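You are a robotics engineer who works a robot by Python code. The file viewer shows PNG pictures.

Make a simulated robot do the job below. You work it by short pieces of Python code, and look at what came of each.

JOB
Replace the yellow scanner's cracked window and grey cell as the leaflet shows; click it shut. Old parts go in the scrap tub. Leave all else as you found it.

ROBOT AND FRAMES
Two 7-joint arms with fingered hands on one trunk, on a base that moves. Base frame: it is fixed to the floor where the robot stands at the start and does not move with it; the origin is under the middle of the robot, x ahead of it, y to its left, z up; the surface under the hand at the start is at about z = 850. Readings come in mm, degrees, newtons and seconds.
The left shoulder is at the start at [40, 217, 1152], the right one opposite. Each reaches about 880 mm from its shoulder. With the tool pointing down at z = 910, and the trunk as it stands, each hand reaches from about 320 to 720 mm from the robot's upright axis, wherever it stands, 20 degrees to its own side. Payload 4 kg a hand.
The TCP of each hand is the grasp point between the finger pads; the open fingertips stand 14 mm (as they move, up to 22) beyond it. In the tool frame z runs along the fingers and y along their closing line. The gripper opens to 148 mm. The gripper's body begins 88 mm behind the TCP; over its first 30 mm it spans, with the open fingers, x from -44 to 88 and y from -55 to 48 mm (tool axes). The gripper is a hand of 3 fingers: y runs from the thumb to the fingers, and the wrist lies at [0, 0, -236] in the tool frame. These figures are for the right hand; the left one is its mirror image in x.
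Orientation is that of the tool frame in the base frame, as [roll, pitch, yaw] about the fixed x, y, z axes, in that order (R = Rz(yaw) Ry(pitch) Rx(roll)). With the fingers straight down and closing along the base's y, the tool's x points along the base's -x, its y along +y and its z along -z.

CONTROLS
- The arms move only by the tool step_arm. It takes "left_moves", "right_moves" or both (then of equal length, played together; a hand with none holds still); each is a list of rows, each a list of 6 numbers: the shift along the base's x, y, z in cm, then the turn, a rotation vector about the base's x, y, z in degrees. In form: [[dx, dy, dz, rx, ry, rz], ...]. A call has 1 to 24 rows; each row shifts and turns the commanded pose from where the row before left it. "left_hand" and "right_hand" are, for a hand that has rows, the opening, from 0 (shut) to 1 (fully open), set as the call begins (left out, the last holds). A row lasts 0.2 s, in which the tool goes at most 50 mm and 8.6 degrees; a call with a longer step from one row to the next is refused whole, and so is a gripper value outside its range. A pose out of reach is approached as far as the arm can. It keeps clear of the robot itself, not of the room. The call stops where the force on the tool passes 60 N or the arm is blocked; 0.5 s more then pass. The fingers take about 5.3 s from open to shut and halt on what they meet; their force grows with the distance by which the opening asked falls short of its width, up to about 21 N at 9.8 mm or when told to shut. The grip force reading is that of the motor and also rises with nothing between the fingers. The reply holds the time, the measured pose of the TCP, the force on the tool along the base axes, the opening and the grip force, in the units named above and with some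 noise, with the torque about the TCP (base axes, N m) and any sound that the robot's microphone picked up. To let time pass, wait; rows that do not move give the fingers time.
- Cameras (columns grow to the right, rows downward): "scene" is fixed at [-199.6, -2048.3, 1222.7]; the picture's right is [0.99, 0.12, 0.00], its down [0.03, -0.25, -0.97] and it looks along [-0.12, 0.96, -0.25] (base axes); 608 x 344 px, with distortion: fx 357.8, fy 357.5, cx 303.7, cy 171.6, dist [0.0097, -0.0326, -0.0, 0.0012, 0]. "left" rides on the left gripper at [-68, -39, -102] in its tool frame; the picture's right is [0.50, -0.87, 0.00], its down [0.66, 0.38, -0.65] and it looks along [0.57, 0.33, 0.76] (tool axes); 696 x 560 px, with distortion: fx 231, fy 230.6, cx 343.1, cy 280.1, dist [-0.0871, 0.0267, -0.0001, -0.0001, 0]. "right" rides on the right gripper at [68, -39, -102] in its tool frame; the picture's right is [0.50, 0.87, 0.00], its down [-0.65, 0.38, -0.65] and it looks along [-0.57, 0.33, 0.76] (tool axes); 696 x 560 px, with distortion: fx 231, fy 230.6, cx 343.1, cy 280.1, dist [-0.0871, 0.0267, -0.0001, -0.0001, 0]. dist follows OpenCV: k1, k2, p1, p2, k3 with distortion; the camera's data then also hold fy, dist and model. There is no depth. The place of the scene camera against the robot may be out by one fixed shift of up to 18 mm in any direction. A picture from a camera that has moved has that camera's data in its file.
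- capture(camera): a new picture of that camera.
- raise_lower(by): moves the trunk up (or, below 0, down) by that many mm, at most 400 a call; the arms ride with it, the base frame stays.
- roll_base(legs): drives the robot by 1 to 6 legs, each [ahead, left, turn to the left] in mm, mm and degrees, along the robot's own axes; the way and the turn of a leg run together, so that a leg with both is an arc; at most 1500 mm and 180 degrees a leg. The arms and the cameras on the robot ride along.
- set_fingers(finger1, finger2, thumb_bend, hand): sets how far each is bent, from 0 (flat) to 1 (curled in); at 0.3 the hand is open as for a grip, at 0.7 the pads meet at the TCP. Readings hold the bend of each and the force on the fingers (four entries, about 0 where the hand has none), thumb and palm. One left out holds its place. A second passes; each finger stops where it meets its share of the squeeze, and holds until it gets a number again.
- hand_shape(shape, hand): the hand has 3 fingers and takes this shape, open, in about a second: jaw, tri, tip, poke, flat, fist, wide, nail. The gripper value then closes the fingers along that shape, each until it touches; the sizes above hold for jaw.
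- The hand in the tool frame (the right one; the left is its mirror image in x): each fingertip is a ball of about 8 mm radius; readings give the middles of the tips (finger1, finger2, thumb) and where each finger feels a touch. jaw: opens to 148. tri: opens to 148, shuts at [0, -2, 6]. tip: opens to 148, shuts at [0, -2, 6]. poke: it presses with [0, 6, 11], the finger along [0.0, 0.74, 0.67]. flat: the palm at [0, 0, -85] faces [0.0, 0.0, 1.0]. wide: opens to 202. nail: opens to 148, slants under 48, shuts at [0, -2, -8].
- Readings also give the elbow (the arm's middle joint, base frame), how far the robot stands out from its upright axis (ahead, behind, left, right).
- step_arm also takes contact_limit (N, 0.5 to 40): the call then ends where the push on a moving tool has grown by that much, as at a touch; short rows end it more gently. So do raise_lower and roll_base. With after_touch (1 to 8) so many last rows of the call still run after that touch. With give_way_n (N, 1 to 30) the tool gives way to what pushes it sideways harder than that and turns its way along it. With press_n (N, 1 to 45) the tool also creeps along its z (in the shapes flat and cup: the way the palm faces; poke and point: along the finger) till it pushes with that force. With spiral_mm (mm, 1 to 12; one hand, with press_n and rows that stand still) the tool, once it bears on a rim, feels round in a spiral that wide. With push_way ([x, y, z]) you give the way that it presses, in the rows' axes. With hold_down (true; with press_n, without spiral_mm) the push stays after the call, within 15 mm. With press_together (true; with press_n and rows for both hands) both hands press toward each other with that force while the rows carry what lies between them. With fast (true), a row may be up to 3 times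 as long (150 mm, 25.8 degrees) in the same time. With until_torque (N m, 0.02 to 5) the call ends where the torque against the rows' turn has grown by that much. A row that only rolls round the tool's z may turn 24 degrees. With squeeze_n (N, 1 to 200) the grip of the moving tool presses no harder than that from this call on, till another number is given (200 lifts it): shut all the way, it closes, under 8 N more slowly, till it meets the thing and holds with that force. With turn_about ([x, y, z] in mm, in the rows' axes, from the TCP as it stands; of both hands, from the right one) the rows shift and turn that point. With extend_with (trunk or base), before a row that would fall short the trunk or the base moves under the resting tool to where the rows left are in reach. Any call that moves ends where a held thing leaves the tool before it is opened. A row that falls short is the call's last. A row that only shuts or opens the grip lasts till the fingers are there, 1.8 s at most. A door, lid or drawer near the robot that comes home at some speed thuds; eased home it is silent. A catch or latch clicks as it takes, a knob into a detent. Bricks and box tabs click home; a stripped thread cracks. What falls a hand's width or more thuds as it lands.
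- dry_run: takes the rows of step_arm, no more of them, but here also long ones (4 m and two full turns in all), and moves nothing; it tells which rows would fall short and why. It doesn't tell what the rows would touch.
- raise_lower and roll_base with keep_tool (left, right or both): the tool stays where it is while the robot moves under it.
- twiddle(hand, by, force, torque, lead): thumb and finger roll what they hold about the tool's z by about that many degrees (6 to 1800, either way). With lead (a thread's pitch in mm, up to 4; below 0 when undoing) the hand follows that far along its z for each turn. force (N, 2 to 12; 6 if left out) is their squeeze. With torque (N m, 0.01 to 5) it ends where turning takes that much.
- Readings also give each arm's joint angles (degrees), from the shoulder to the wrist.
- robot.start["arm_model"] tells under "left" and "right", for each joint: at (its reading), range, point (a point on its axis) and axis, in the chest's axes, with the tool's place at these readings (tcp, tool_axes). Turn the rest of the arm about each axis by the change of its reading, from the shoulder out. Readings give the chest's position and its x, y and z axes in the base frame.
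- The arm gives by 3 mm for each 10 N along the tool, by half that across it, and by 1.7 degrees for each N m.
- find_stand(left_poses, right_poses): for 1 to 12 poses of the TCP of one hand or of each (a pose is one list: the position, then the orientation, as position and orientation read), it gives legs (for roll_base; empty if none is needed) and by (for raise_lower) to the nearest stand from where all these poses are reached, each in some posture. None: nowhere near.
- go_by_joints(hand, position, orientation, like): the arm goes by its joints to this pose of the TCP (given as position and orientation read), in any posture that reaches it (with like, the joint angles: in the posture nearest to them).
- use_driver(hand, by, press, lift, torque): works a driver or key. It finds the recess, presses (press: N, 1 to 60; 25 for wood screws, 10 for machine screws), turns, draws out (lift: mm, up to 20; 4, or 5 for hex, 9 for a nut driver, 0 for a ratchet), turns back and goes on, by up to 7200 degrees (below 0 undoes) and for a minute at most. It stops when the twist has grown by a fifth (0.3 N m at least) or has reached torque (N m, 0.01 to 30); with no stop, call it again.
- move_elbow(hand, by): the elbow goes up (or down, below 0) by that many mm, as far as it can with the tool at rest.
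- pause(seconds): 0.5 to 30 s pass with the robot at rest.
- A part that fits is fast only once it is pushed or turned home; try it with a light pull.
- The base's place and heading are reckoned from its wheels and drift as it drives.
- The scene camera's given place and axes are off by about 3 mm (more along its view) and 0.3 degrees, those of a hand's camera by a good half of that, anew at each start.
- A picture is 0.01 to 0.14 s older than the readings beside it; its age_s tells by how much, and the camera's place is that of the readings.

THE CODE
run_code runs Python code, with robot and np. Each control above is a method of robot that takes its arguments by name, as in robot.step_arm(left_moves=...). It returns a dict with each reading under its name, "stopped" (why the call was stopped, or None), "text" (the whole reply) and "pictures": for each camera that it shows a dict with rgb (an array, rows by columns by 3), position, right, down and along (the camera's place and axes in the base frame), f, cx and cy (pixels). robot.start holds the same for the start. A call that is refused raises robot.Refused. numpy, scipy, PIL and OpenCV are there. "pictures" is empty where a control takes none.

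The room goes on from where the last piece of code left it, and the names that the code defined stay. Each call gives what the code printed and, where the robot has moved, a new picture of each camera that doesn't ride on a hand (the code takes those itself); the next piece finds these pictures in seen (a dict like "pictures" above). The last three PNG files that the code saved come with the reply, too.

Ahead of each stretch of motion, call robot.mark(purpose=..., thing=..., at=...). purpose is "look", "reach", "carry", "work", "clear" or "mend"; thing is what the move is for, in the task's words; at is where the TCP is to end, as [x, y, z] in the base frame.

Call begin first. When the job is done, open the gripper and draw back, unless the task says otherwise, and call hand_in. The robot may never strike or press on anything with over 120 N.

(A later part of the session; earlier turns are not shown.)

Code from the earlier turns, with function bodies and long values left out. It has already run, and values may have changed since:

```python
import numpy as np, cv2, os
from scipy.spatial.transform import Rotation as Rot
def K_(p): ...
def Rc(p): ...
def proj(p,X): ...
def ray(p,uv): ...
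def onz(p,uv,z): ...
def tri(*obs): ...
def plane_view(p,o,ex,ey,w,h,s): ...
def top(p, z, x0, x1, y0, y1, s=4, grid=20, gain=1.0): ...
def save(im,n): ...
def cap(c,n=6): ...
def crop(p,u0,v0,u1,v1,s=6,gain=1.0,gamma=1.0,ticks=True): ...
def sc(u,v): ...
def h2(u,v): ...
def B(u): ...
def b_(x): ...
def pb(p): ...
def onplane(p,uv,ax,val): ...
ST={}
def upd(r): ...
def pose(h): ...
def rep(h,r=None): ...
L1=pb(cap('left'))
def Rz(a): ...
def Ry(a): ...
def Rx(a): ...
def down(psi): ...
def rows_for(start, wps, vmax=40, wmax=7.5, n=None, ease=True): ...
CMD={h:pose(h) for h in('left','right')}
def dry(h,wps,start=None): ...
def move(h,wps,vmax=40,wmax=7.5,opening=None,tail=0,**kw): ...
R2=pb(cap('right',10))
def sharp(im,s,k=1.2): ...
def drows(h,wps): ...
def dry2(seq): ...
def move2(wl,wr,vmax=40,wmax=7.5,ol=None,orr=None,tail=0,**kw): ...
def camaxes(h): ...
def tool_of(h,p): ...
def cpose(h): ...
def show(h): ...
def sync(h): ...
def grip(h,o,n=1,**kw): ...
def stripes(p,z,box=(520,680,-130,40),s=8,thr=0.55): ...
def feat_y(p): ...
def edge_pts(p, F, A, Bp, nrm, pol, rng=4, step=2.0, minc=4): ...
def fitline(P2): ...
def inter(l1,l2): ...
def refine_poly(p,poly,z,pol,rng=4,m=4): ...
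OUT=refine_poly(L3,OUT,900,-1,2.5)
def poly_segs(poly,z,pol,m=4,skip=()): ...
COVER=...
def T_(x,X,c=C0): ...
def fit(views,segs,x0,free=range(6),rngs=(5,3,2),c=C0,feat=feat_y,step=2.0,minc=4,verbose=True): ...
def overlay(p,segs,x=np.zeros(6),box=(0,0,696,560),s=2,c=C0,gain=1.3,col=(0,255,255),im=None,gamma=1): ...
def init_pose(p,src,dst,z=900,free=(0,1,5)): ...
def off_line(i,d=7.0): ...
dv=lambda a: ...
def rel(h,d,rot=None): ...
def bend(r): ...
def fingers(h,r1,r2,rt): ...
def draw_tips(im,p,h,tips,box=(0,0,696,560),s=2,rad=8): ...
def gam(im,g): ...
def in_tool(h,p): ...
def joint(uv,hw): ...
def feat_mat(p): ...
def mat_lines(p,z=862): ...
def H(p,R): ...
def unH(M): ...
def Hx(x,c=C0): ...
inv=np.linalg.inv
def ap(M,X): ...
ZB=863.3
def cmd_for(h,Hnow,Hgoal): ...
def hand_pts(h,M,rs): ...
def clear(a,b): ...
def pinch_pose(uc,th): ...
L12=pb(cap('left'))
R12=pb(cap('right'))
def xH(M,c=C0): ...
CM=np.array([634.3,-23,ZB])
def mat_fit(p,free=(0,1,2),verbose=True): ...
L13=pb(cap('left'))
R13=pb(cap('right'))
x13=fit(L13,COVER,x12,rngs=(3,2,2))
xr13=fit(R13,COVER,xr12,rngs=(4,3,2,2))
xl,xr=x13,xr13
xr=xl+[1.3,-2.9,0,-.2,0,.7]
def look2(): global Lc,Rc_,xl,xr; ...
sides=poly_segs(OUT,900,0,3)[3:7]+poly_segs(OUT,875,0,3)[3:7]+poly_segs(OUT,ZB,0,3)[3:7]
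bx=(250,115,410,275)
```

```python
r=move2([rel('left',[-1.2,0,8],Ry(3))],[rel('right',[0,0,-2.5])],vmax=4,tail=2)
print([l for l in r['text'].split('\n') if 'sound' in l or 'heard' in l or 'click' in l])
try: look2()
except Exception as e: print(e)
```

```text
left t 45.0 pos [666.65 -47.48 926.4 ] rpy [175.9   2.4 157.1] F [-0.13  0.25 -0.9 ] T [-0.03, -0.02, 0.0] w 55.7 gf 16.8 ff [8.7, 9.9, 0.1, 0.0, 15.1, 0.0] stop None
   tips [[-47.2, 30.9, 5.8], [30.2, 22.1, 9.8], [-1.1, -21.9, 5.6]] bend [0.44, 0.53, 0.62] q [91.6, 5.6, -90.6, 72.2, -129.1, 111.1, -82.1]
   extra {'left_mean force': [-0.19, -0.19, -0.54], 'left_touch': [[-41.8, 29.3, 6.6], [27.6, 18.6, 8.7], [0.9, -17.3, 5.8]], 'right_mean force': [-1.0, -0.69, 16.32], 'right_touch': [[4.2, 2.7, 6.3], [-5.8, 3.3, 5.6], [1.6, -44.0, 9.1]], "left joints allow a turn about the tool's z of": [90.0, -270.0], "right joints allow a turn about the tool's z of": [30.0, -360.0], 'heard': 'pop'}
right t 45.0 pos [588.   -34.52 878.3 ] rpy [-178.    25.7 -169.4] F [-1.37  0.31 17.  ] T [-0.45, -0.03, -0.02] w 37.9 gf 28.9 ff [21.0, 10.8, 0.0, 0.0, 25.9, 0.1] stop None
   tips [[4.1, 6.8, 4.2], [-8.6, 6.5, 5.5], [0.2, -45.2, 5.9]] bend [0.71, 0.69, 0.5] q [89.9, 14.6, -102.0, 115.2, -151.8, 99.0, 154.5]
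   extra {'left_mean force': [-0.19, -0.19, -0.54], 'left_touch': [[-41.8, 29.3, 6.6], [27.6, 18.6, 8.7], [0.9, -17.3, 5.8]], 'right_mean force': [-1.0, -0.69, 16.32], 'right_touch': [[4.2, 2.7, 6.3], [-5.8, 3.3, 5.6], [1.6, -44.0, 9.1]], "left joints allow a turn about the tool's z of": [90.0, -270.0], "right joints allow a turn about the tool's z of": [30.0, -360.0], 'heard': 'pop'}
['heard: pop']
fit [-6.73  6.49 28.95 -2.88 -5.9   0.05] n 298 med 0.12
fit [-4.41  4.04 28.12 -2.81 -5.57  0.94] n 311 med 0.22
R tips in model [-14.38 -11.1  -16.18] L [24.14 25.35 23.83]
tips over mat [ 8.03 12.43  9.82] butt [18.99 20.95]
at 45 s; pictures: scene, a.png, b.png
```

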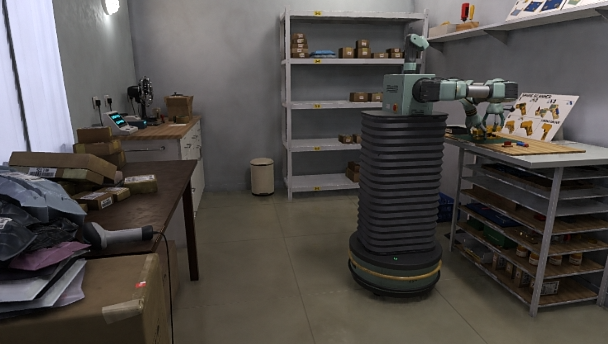

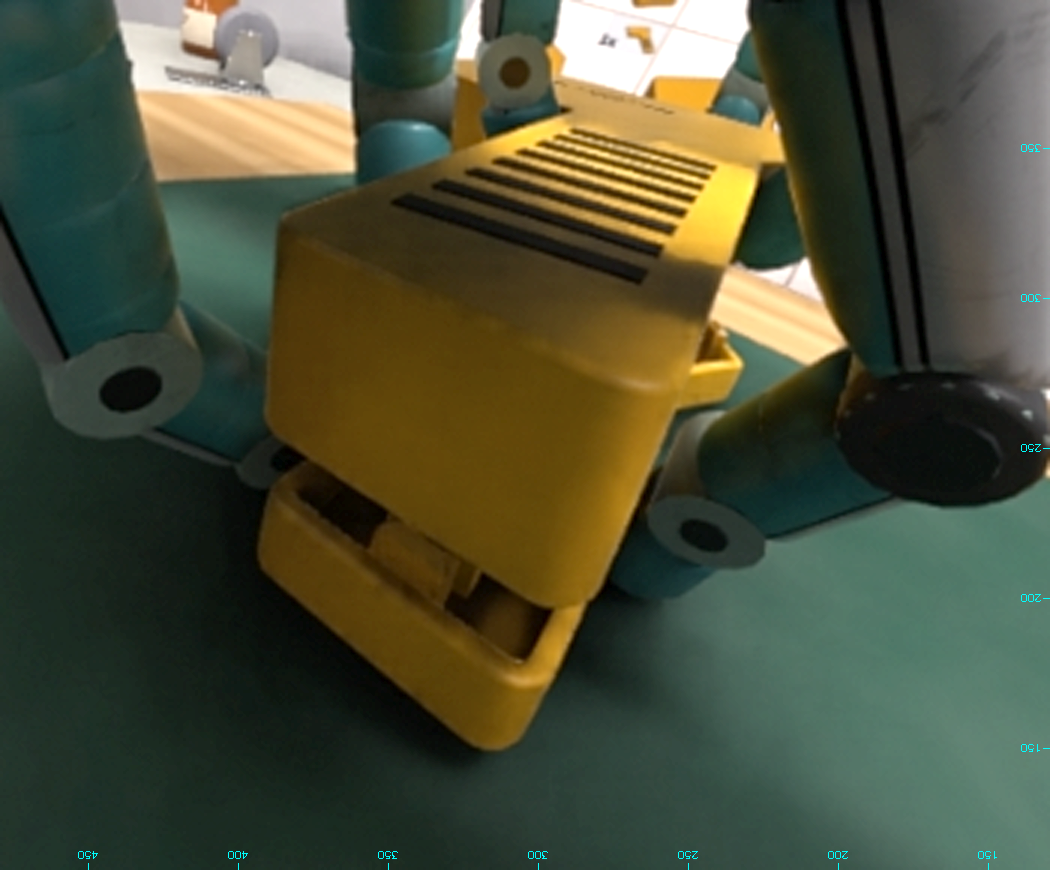

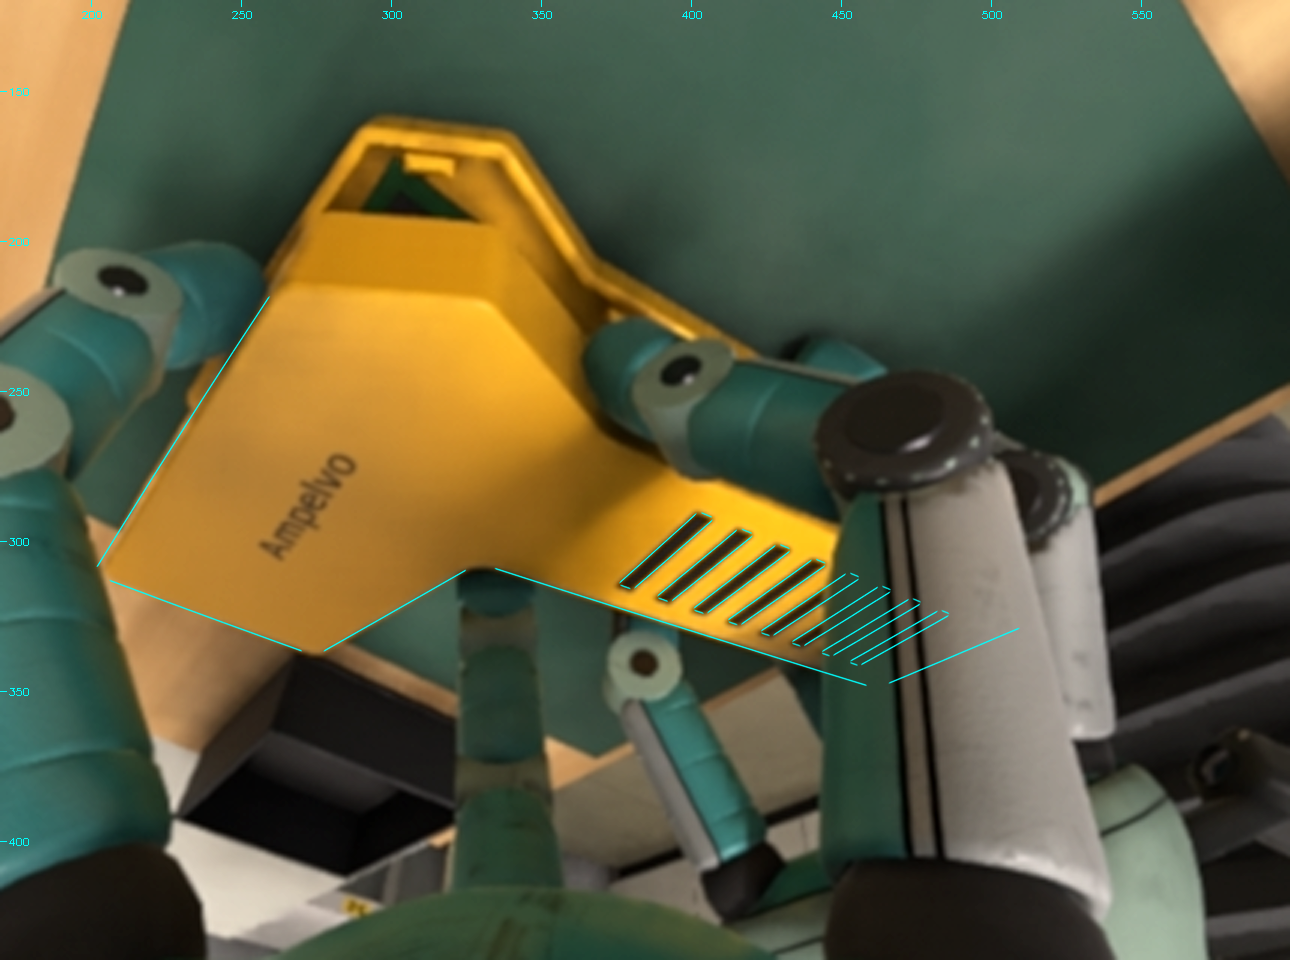

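```python
robot.mark(purpose='work',thing="yellow scanner's lower shell",at=B(CMD['right'][0]+[0,0,5.5]).tolist())
r=move('right',[rel('right',[0,0,5.5])],vmax=3,tail=2)
look2()
print('castor',tri((R12,(695-608/2,559-392/2)),(L12,h2(70,718))))
print('jar',tri((R12,(695-581/2,559-372/2)),(R2,(695-0/2,559-770/2))))
save(np.hstack([top(R12,850,430,1000,100,800,1.2,50),top(L1,850,430,1000,100,800,1.2,50)]),'c.png')
```

```text
right t 45.9 pos [588.16 -34.68 878.8 ] rpy [-178.5   25.6 -169.5] F [-0.01  0.32  5.6 ] T [-0.09, -0.0, -0.01] w 38.1 gf 23.4 ff [16.7, 10.7, 0.1, 0.0, 19.3, 0.0] stop None
   tips [[4.1, 6.8, 4.2], [-8.6, 6.5, 5.5], [0.2, -45.2, 5.9]] bend [0.71, 0.69, 0.5] q [89.9, 15.0, -101.6, 115.5, -151.6, 98.9, 154.5]
   extra {'left_mean force': [0.62, -0.16, -0.63], 'left_touch': [[-41.9, 29.2, 5.8], [27.6, 19.1, 8.6], [1.1, -17.5, 5.6]], 'right_mean force': [-0.52, 0.23, 6.64], 'right_touch': [[3.0, 2.4, 6.9], [-6.1, 3.2, 6.1], [1.2, -42.8, 8.3]], "right joints allow a turn about the tool's z of": [30.0, -360.0]}
fit [-5.05  5.63 28.05 -2.98 -5.89  0.08] n 299 med 0.12
fit [-4.02  1.35 27.88 -3.1  -5.72  0.59] n 311 med 0.3
R tips in model [-13.35 -10.15 -15.93] L [24.22 25.4  23.88]
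tips over mat [ 8.66 13.01 10.09] butt [18.49 20.75]
castor (array([892.04, 367.09, 890.56]), [array([-0. , -0.1]), array([-0.2,  0.1])])
jar (array([972.3 , 511.82, 884.09]), [array([-1.1, -1.2]), array([ 6.7, -0.1])])
at 46 s; pictures: scene, a.png, b.png, c.png
```

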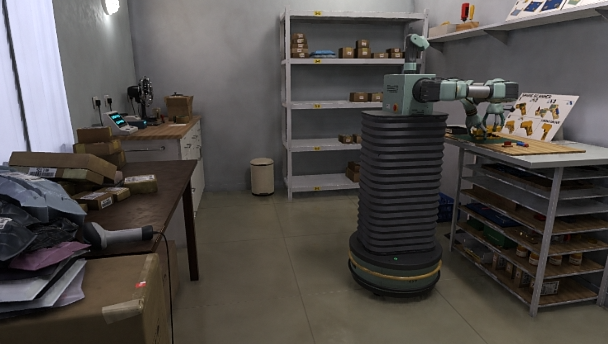

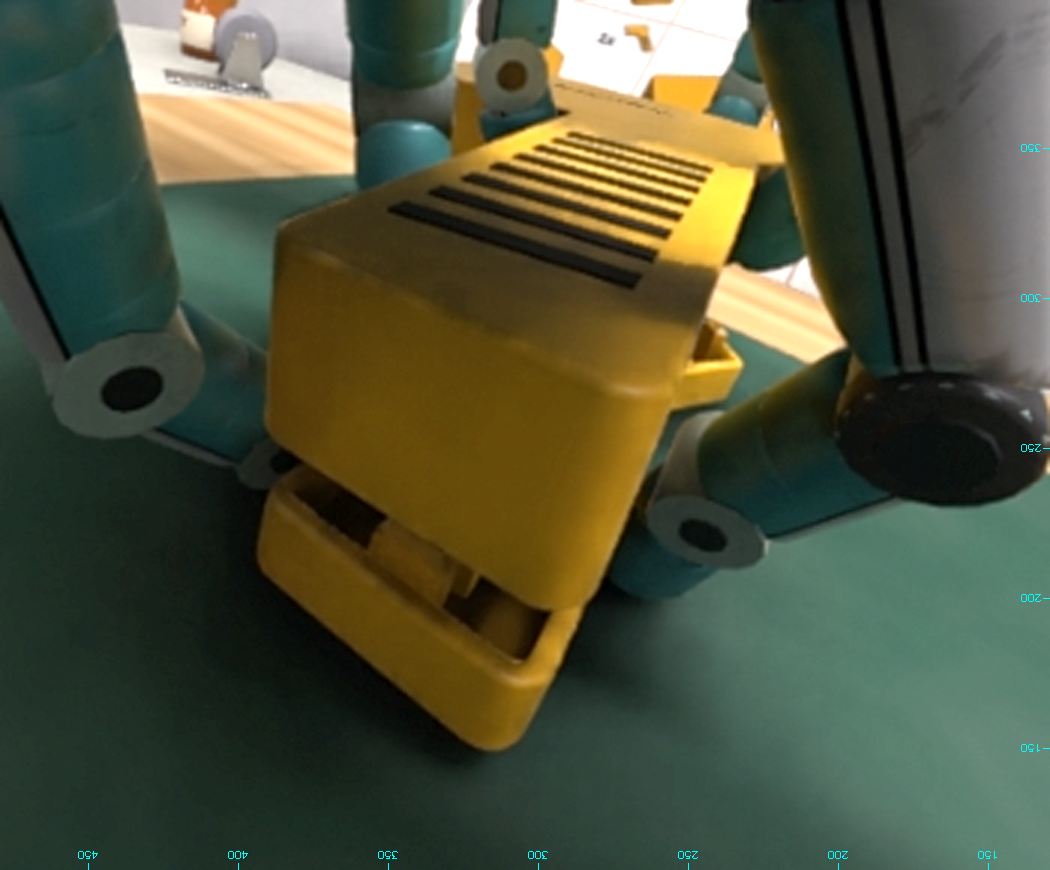

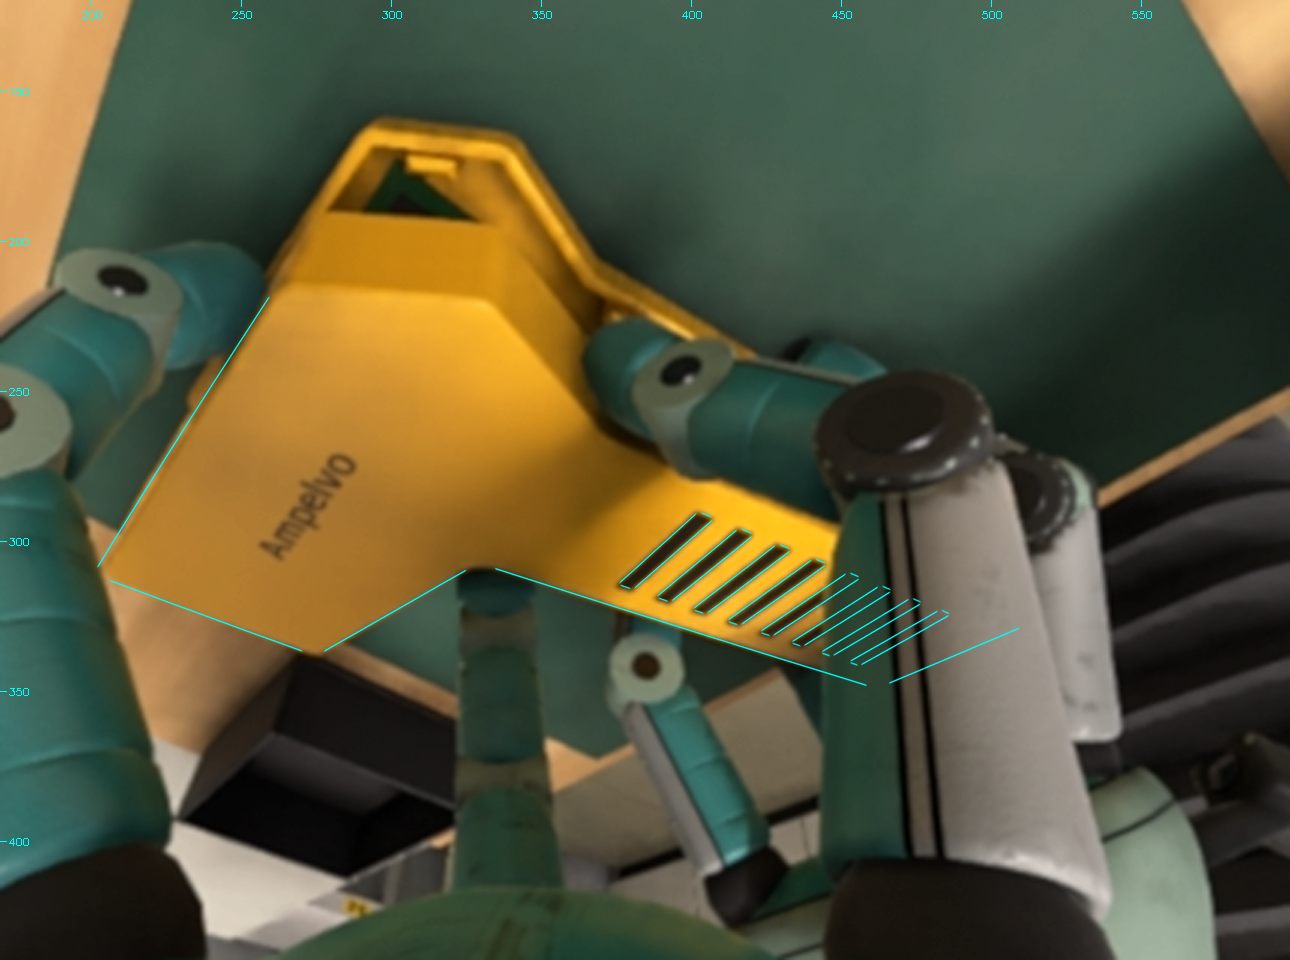

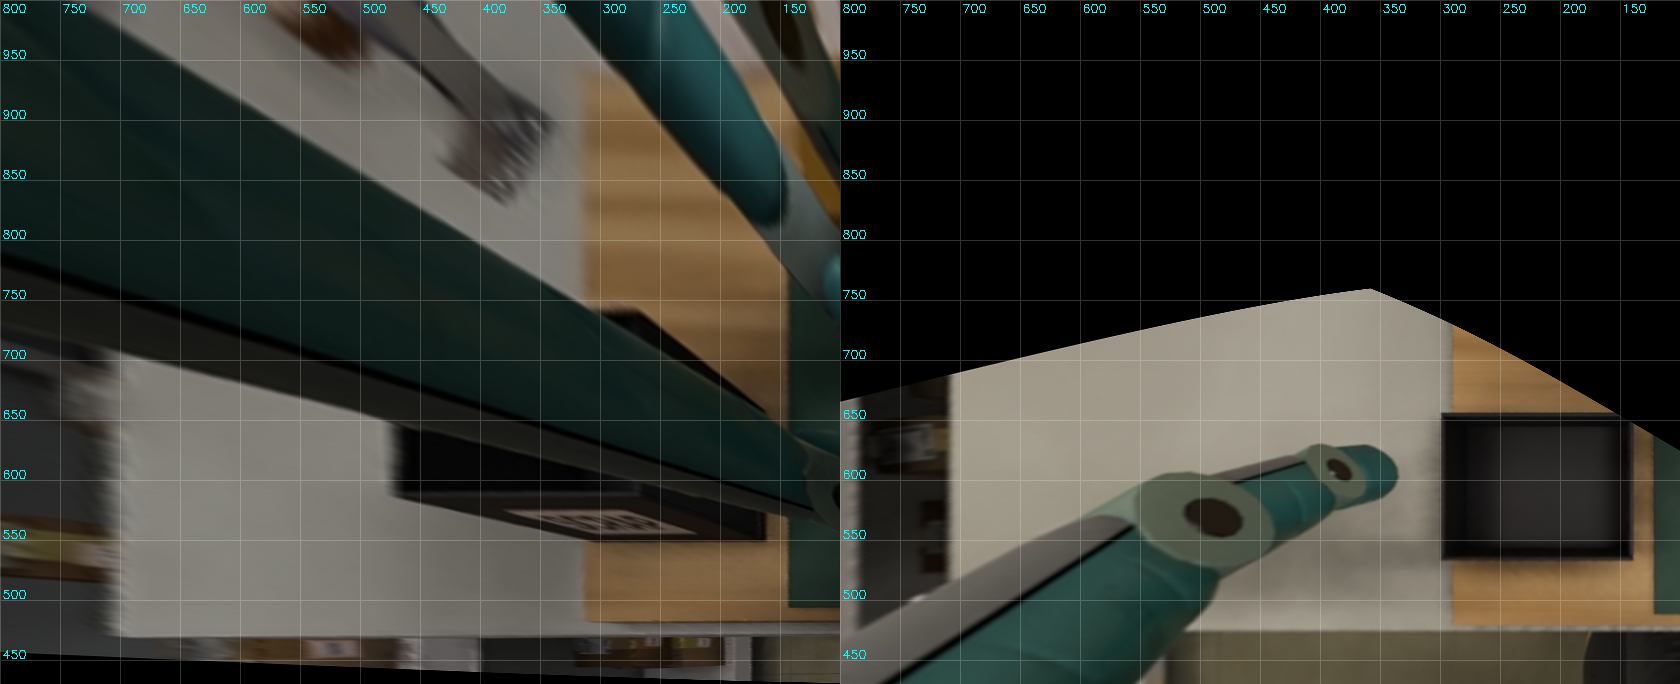

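```python
HCOV=inv(H(*tool_of('left',Lc)))@Hx(xl)   # cover model in left tool
robot.mark(purpose='clear',thing="yellow scanner's lower shell",at=B(CMD['right'][0]+[-42,-4,68]).tolist())
r=fingers('right',None,None,64)
sync('right')
def tool_for_cover(M): return unH(M@inv(HCOV))
c1=tool_for_cover(Hx(np.array([12,8,52,-2,-5,0.]))); c2=tool_for_cover(Hx(np.array([48,13,72,0,-2,0.])))
robot.mark(purpose='carry',thing="yellow scanner's cover",at=B(c2[0]).tolist())
r=move2([c1,c2],[rel('right',[-10,3,27]),rel('right',[-40,-3,70],Rot.from_rotvec(np.array([-.16,.99,0])*8,degrees=True).as_matrix())],vmax=14)
L14=pb(cap('left'));R14=pb(cap('right'))
save(crop(R14,0,0,696,560,2,1.5)[::-1,::-1].copy(),'a.png');save(crop(L14,0,0,696,560,2,1.3),'b.png')
```

```text
right t 47.3 pos [587.27 -35.55 878.7 ] rpy [-178.7   25.6 -169.8] F [ 0.36 -2.93  6.3 ] T [0.02, 0.0, -0.01] w 62.1 gf 3.7 ff [6.5, 0.0, 0.0, 0.0, 0.0, 0.1] stop None
   tips [[4.3, 11.4, 4.2], [-8.5, 4.1, 6.3], [-1.2, -66.1, 5.5]] bend [0.7, 0.69, 0.4] q [89.8, 15.2, -101.5, 115.6, -151.6, 98.8, 154.6]
   extra {'left_mean force': [-0.1, -0.1, -0.52], 'left_touch': [[-42.5, 28.5, 5.4], [26.5, 19.0, 9.4], [0.6, -17.1, 5.8]], 'right_mean force': [0.21, 0.05, 5.16], 'right_touch': [[3.3, 6.7, 12.0], None, None]}
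left t 49.8 pos [723.58 -39.79 966.7 ] rpy [175.2  -2.  157. ] F [ 0.18 -0.79  0.2 ] T [-0.0, -0.01, 0.01] w 55.7 gf 16.5 ff [8.7, 10.0, 0.0, 0.0, 15.1, 0.0] stop None
   tips [[-47.2, 30.9, 5.8], [30.2, 22.1, 9.8], [-1.1, -21.9, 5.6]] bend [0.44, 0.53, 0.62] q [97.2, -4.5, -96.1, 41.9, -122.7, 115.9, -105.5]
   extra {'left_touch': [[-41.9, 29.1, 6.4], [27.1, 19.2, 9.8], [0.9, -16.8, 5.8]], "left joints allow a turn about the tool's z of": [60.0, -290.0], "right joints allow a turn about the tool's z of": [40.0, -340.0]}
right t 49.8 pos [547.6  -37.02 944.9 ] rpy [-179.1   17.7 -170. ] F [-0.6  -0.24 -0.5 ] T [-0.01, -0.03, 0.01] w 53.2 gf 0.0 ff [0.0, 0.0, 0.1, 0.0, 0.0, 0.0] stop None
   tips [[7.6, 1.7, 5.1], [-6.4, 3.6, 5.8], [-1.2, -66.1, 5.5]] bend [0.71, 0.7, 0.41] q [96.3, 15.6, -93.4, 118.2, -136.7, 105.7, 149.7]
   extra {'left_touch': [[-41.9, 29.1, 6.4], [27.1, 19.2, 9.8], [0.9, -16.8, 5.8]], "left joints allow a turn about the tool's z of": [60.0, -290.0], "right joints allow a turn about the tool's z of": [40.0, -340.0]}
at 50 s; pictures: scene, a.png, b.png
```

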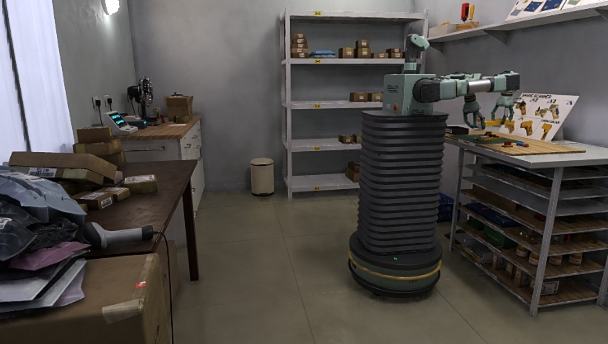

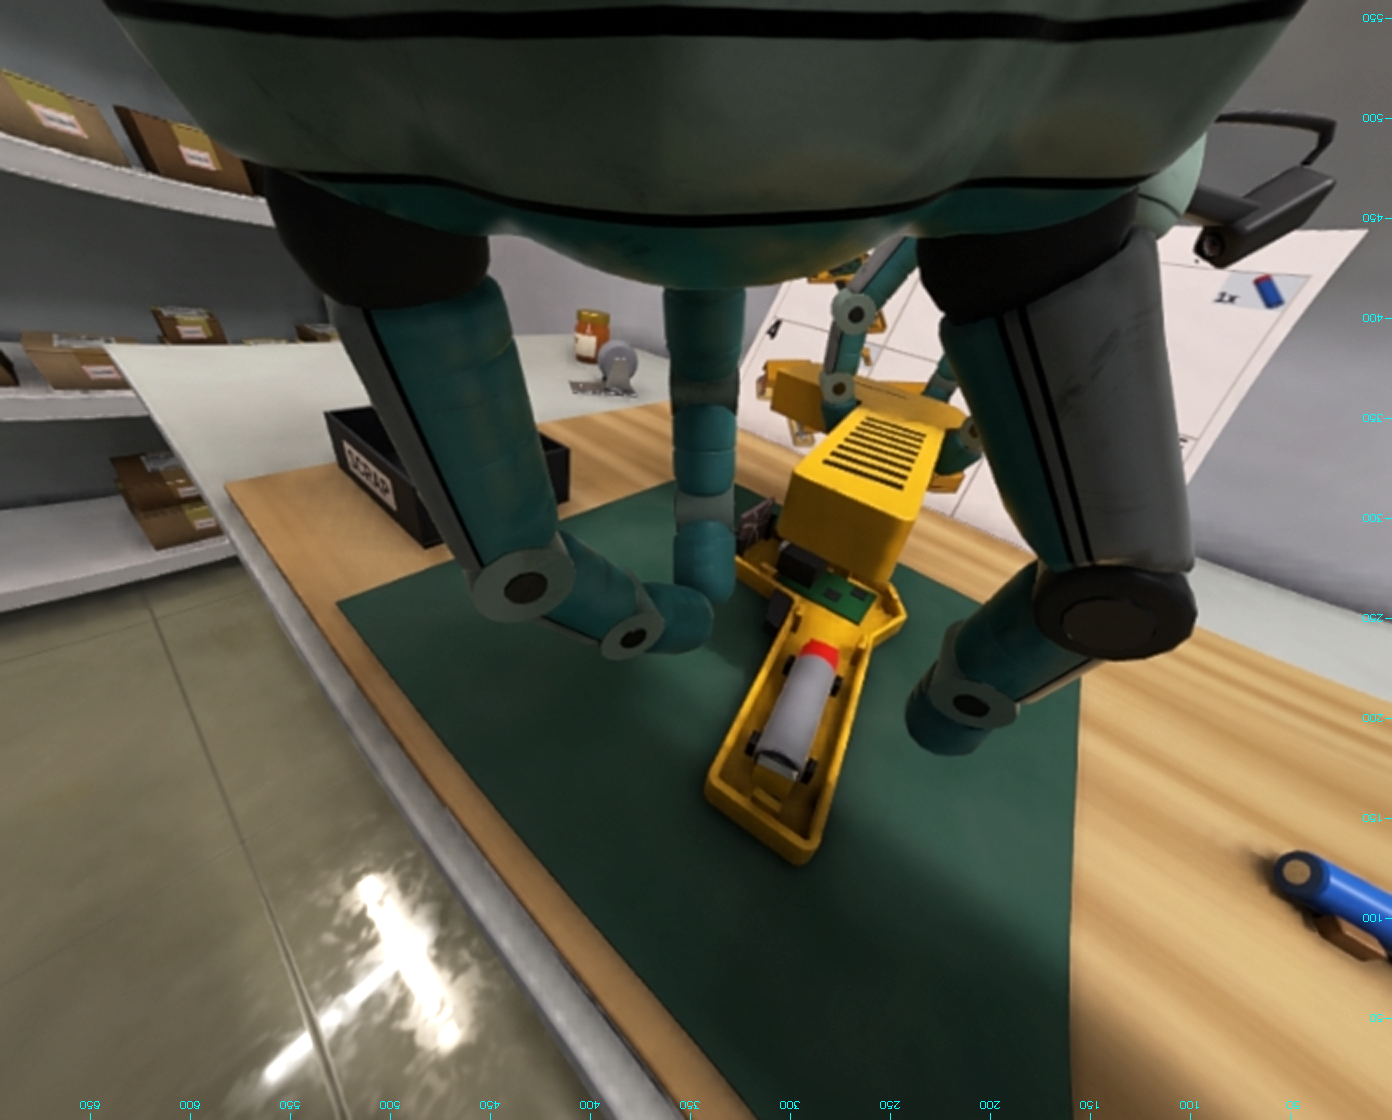

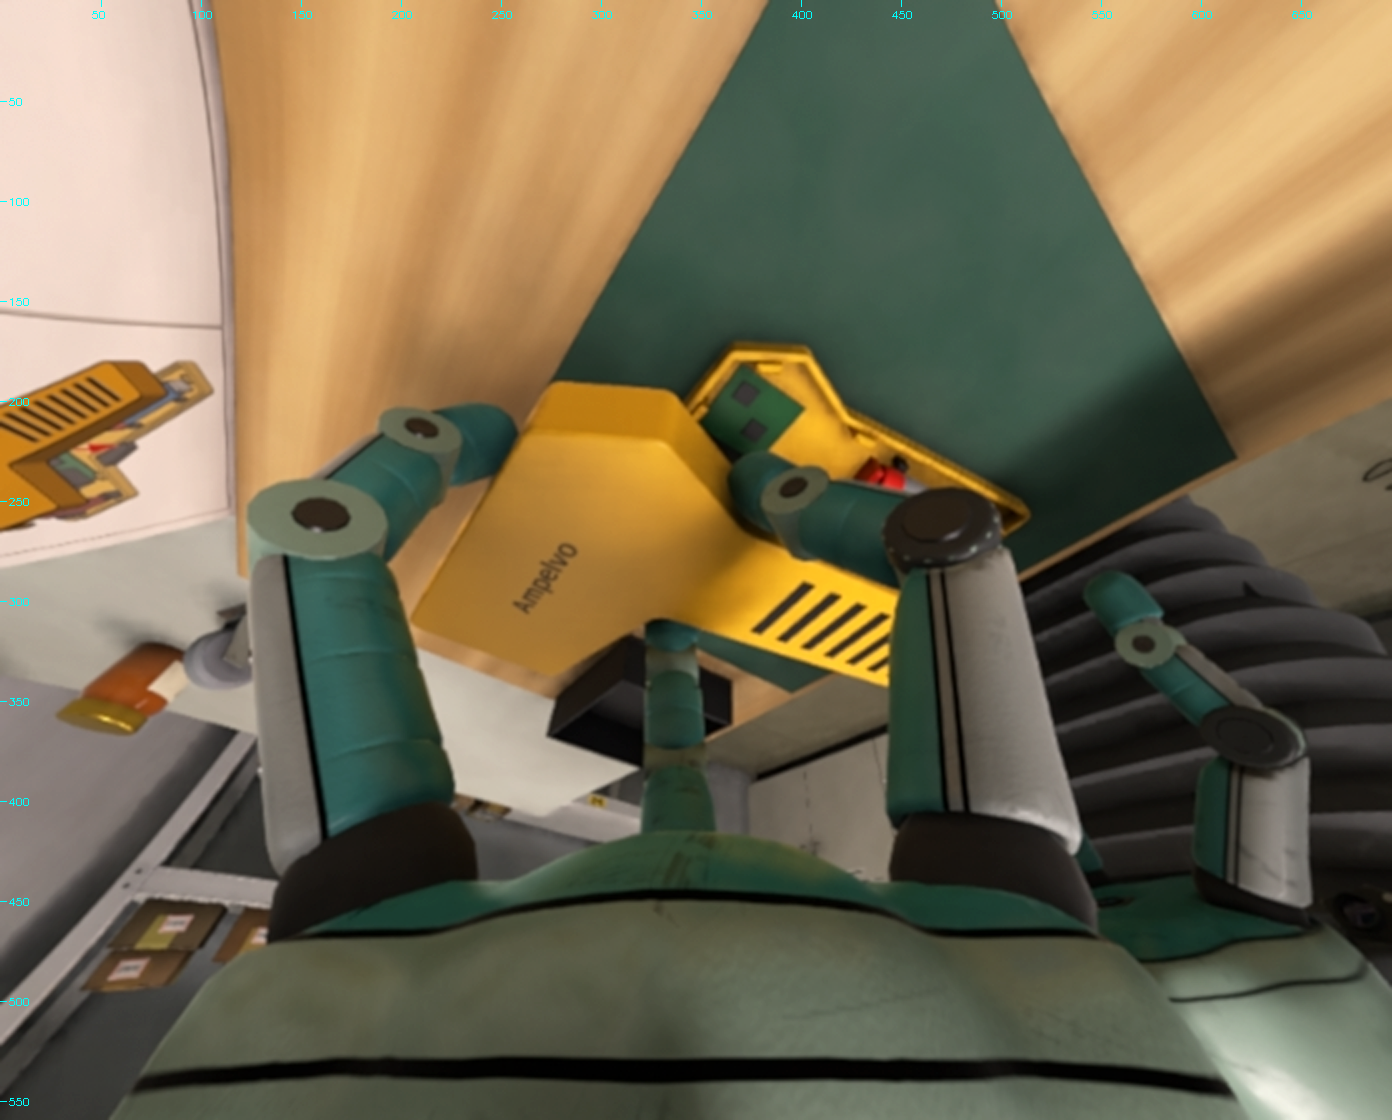

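```python
cw=[tool_for_cover(Hx(np.array(q,float))) for q in([38,130,78,0,0,0],[-5,385,62,0,0,0],[-15,425,20,0,0,0],[-15,425,-17,0,0,0])]
rw=[([560,-100,960],Ry(-6)@down(30)),([690,-122,950],down(85))]
dry2([(cw[0],rw[0]),(cw[1],None),(cw[2],rw[1]),(cw[3],None)])
robot.mark(purpose='carry',thing="yellow scanner's cover",at=B(cw[-1][0]+[0,0,-8]).tolist())
r=move2(cw,rw,vmax=36)
r=move('left',[rel('left',[0,0,-12])],vmax=2,contact_limit=1.5)
L15=pb(cap('left'));R15=pb(cap('right'))
save(crop(R15,0,0,696,560,2,1.3)[::-1,::-1].copy(),'a.png');save(crop(L15,0,0,696,560,2,1.1),'b.png')
save(np.hstack([top(R14,875,520,750,-110,70,4.5,20,1.5),top(R15,875,520,750,-110,70,4.5,20,1.3)]),'c.png')
```

```text
every row is in reach
left fingertips at the last pose, as now bent (base frame): [[570.0, 575.0, 871.0], [492.0, 576.0, 872.0], [518.0, 528.0, 870.0]]
right fingertips at the last pose, as now bent (base frame): [[694.0, 80.0, 944.0], [689.0, 93.0, 943.0], [759.0, 100.0, 942.0]]
left t 53.9 pos [658.78 372.47 875.8 ] rpy [175.9  -4.4 157. ] F [-0.24 -0.45 -0.2 ] T [0.01, 0.01, 0.0] w 55.3 gf 16.8 ff [8.7, 9.9, 0.0, 0.0, 15.2, 0.0] stop None
   tips [[-47.2, 30.9, 5.8], [30.2, 22.1, 9.8], [-1.1, -21.9, 5.6]] bend [0.44, 0.53, 0.62] q [91.6, 50.2, -100.0, 75.8, -123.6, 104.1, -119.8]
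   extra {'left_touch': [[-42.1, 28.8, 5.5], [27.8, 19.0, 8.8], [0.5, -17.1, 6.1]], "left joints allow a turn about the tool's z of": [50.0, -310.0], "right joints allow a turn about the tool's z of": [150.0, -200.0]}
right t 53.9 pos [ 691.9  -118.47  948.2 ] rpy [179.8  -0.3 -95.5] F [-0.56 -0.46 -0.7 ] T [-0.01, 0.01, -0.02] w 53.2 gf 0.1 ff [0.1, 0.1, 0.0, 0.0, 0.1, 0.0] stop None
   tips [[7.6, 1.7, 5.1], [-6.4, 3.6, 5.8], [-1.2, -66.1, 5.5]] bend [0.71, 0.7, 0.41] q [102.1, 15.0, -106.1, 70.8, -104.9, 98.5, 28.0]
   extra {'left_touch': [[-42.1, 28.8, 5.5], [27.8, 19.0, 8.8], [0.5, -17.1, 6.1]], "left joints allow a turn about the tool's z of": [50.0, -310.0], "right joints allow a turn about the tool's z of": [150.0, -200.0]}
left t 55.7 pos [658.39 372.9  868.8 ] rpy [175.8  -4.4 157. ] F [-0.56  0.9   0.6 ] T [0.03, -0.11, -0.01] w 55.3 gf 16.5 ff [8.6, 9.9, 0.1, 0.1, 15.0, 0.0] stop stopped in row 6 (left hand): the force on the tool changed by as much as was asked; the commanded pose now lies on the row's line, as far along as the tool got
   tips [[-47.2, 30.9, 5.8], [29.6, 24.0, 10.1], [0.0, -21.9, 5.3]] bend [0.44, 0.53, 0.62] q [89.6, 50.4, -97.8, 76.0, -125.3, 104.4, -119.8]
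   extra {'left_touch': [[-42.6, 28.9, 6.5], [26.9, 18.9, 8.7], [0.5, -16.8, 6.3]], "left joints allow a turn about the tool's z of": [50.0, -310.0], 'stopped in row 6 (left hand)': "the force on the tool changed by as much as was asked; the commanded pose now lies on the row's line, as far along as the tool got"}
at 56 s; pictures: scene, a.png, b.png, c.png
```

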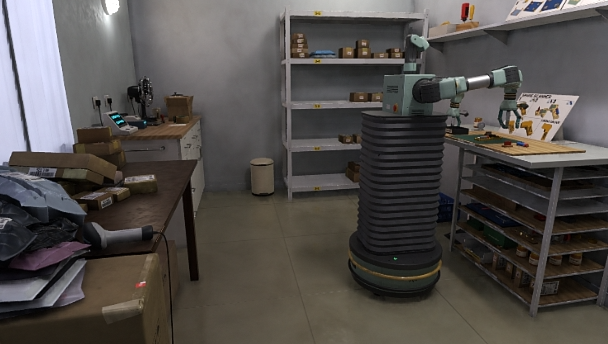

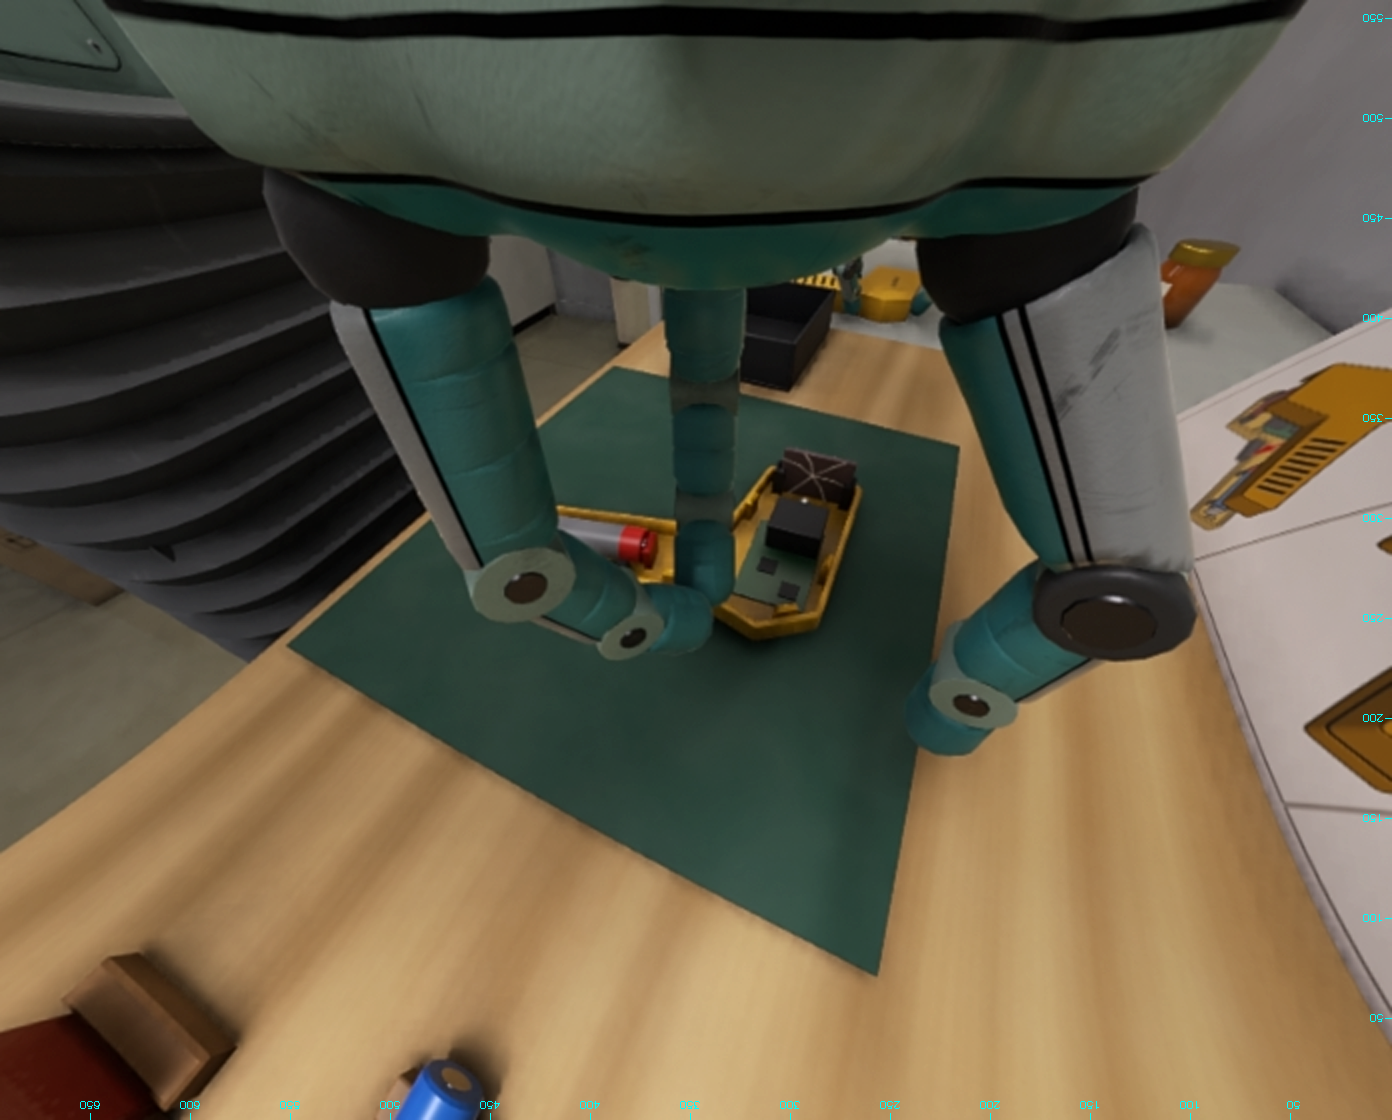

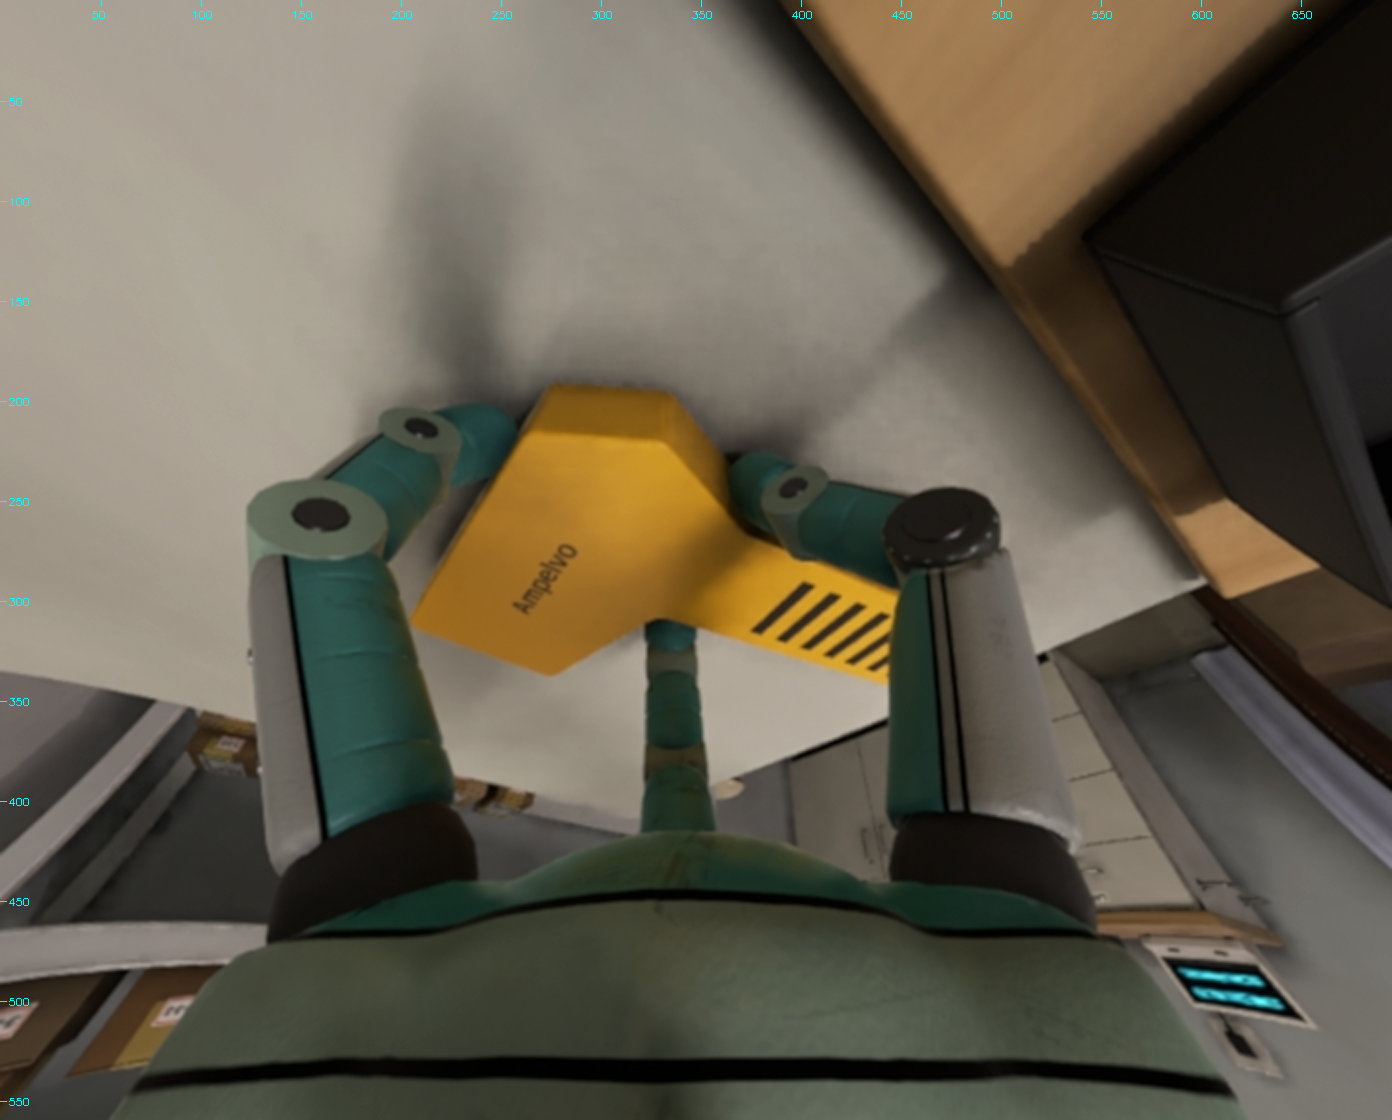

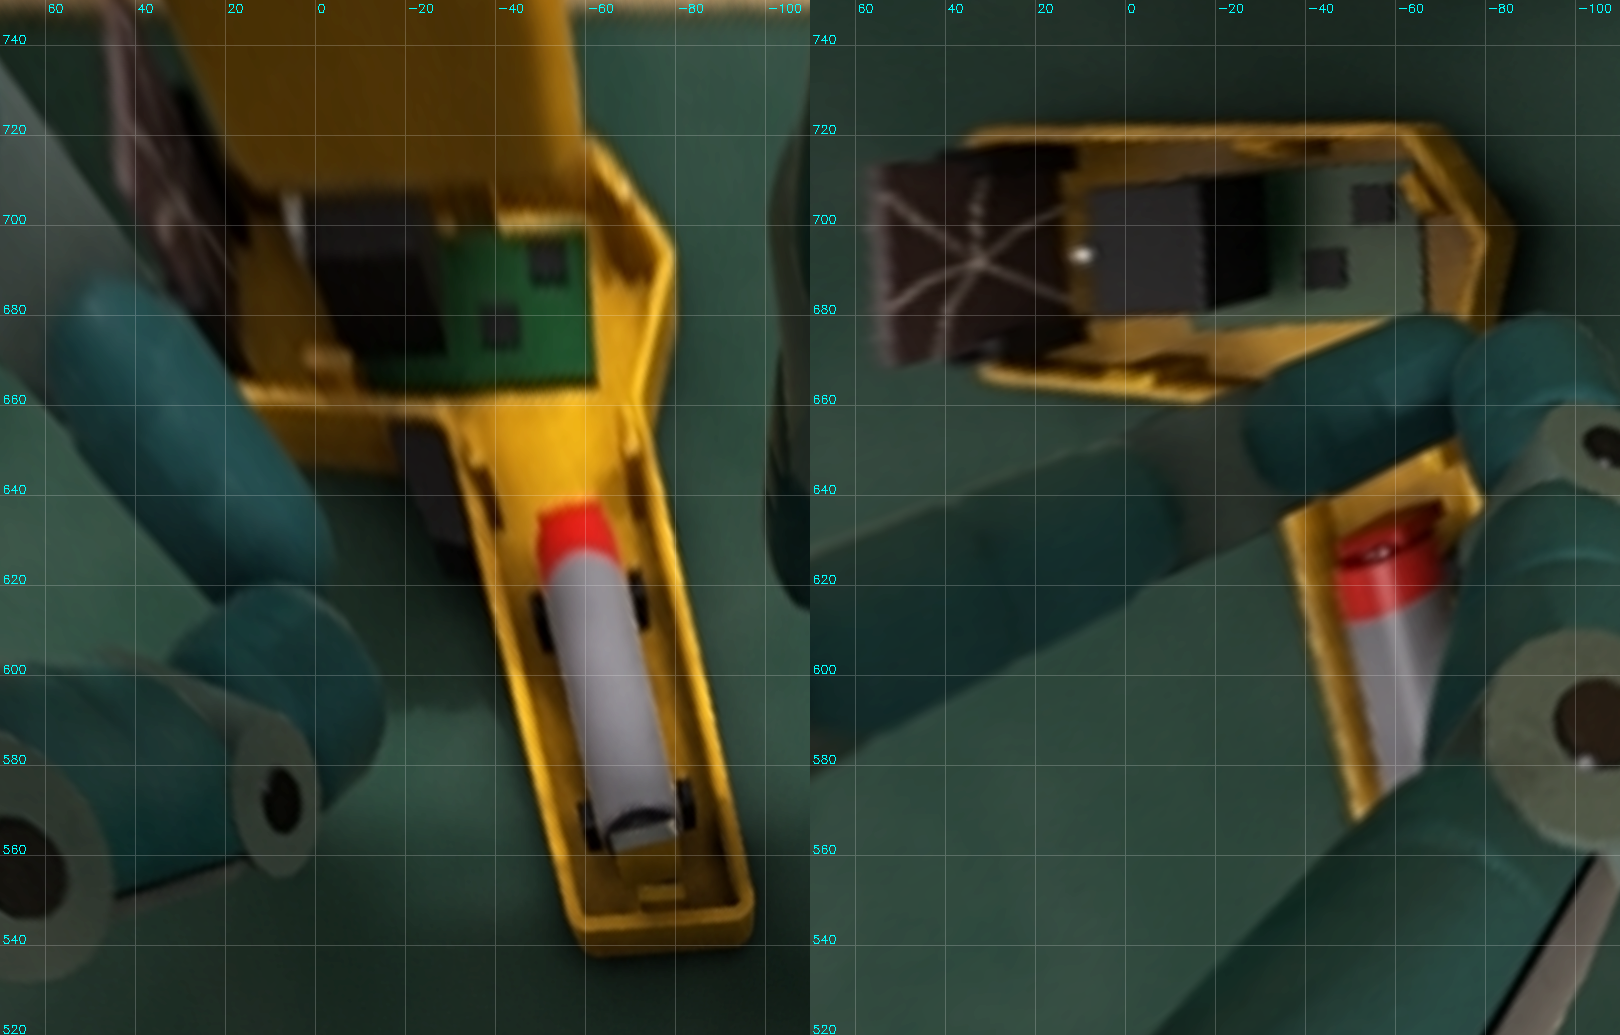

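```python
robot.mark(purpose='clear',thing="yellow scanner's cover",at=B(CMD['left'][0]).tolist())
r=fingers('left',63,45,36)
robot.mark(purpose='reach',thing="yellow scanner's lower shell",at=B([721,-113,880]).tolist())
r=fingers('right',100,82,100)
L16=pb(cap('left'));R16=pb(cap('right'))
XCOV=fit(L16,COVER,xH(H(*tool_of('left',L16))@HCOV),rngs=(4,3,2,2))
save(overlay(L16,COVER,XCOV,(150,120,550,400),3,gain=1),'a.png')
save(crop(R16,240,200,500,360,6,1.5)[::-1,::-1].copy(),'b.png')
save(np.hstack([top(R16,875,520,750,-110,70,4.5,20,1.5),top(R16,896,520,750,-110,70,4.5,20,1.5)]),'c.png')
```

```text
left t 56.9 pos [658.08 372.89 868.7 ] rpy [176.   -4.4 156.9] F [ 0.42  1.02 -0.8 ] T [-0.03, -0.0, 0.0] w 74.2 gf 0.0 ff [0.0, 0.0, 0.0, 0.1, 0.0, 0.1] stop None
   tips [[-54.6, 31.8, 5.8], [39.7, 22.8, 6.6], [-0.3, -38.2, 5.6]] bend [0.4, 0.5, 0.54] q [89.6, 50.3, -97.9, 75.9, -125.2, 104.5, -119.9]
   extra {'left_mean force': [-0.03, 0.1, 0.01], 'right_mean force': [0.09, 0.22, 0.05]}
right t 58.3 pos [ 691.96 -118.59  948.1 ] rpy [179.8  -0.3 -95.5] F [0.26 0.86 0.1 ] T [0.01, 0.01, 0.02] w 118.0 gf 0.1 ff [0.0, 0.0, 0.0, 0.0, 0.1, 0.0] stop None
   tips [[53.5, 29.6, 12.4], [-53.8, 31.0, 11.8], [0.0, -90.8, 1.8]] bend [0.4, 0.4, 0.32] q [102.2, 15.0, -106.3, 70.7, -104.7, 98.4, 28.0]
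   extra {'left_mean force': [-0.11, 0.04, 0.04], 'right_mean force': [0.11, -0.03, -0.09]}
fit [-15.77 426.61 -25.59  -0.5   -0.15   1.39] n 357 med 0.14
at 58 s; pictures: scene, a.png, b.png, c.png
```

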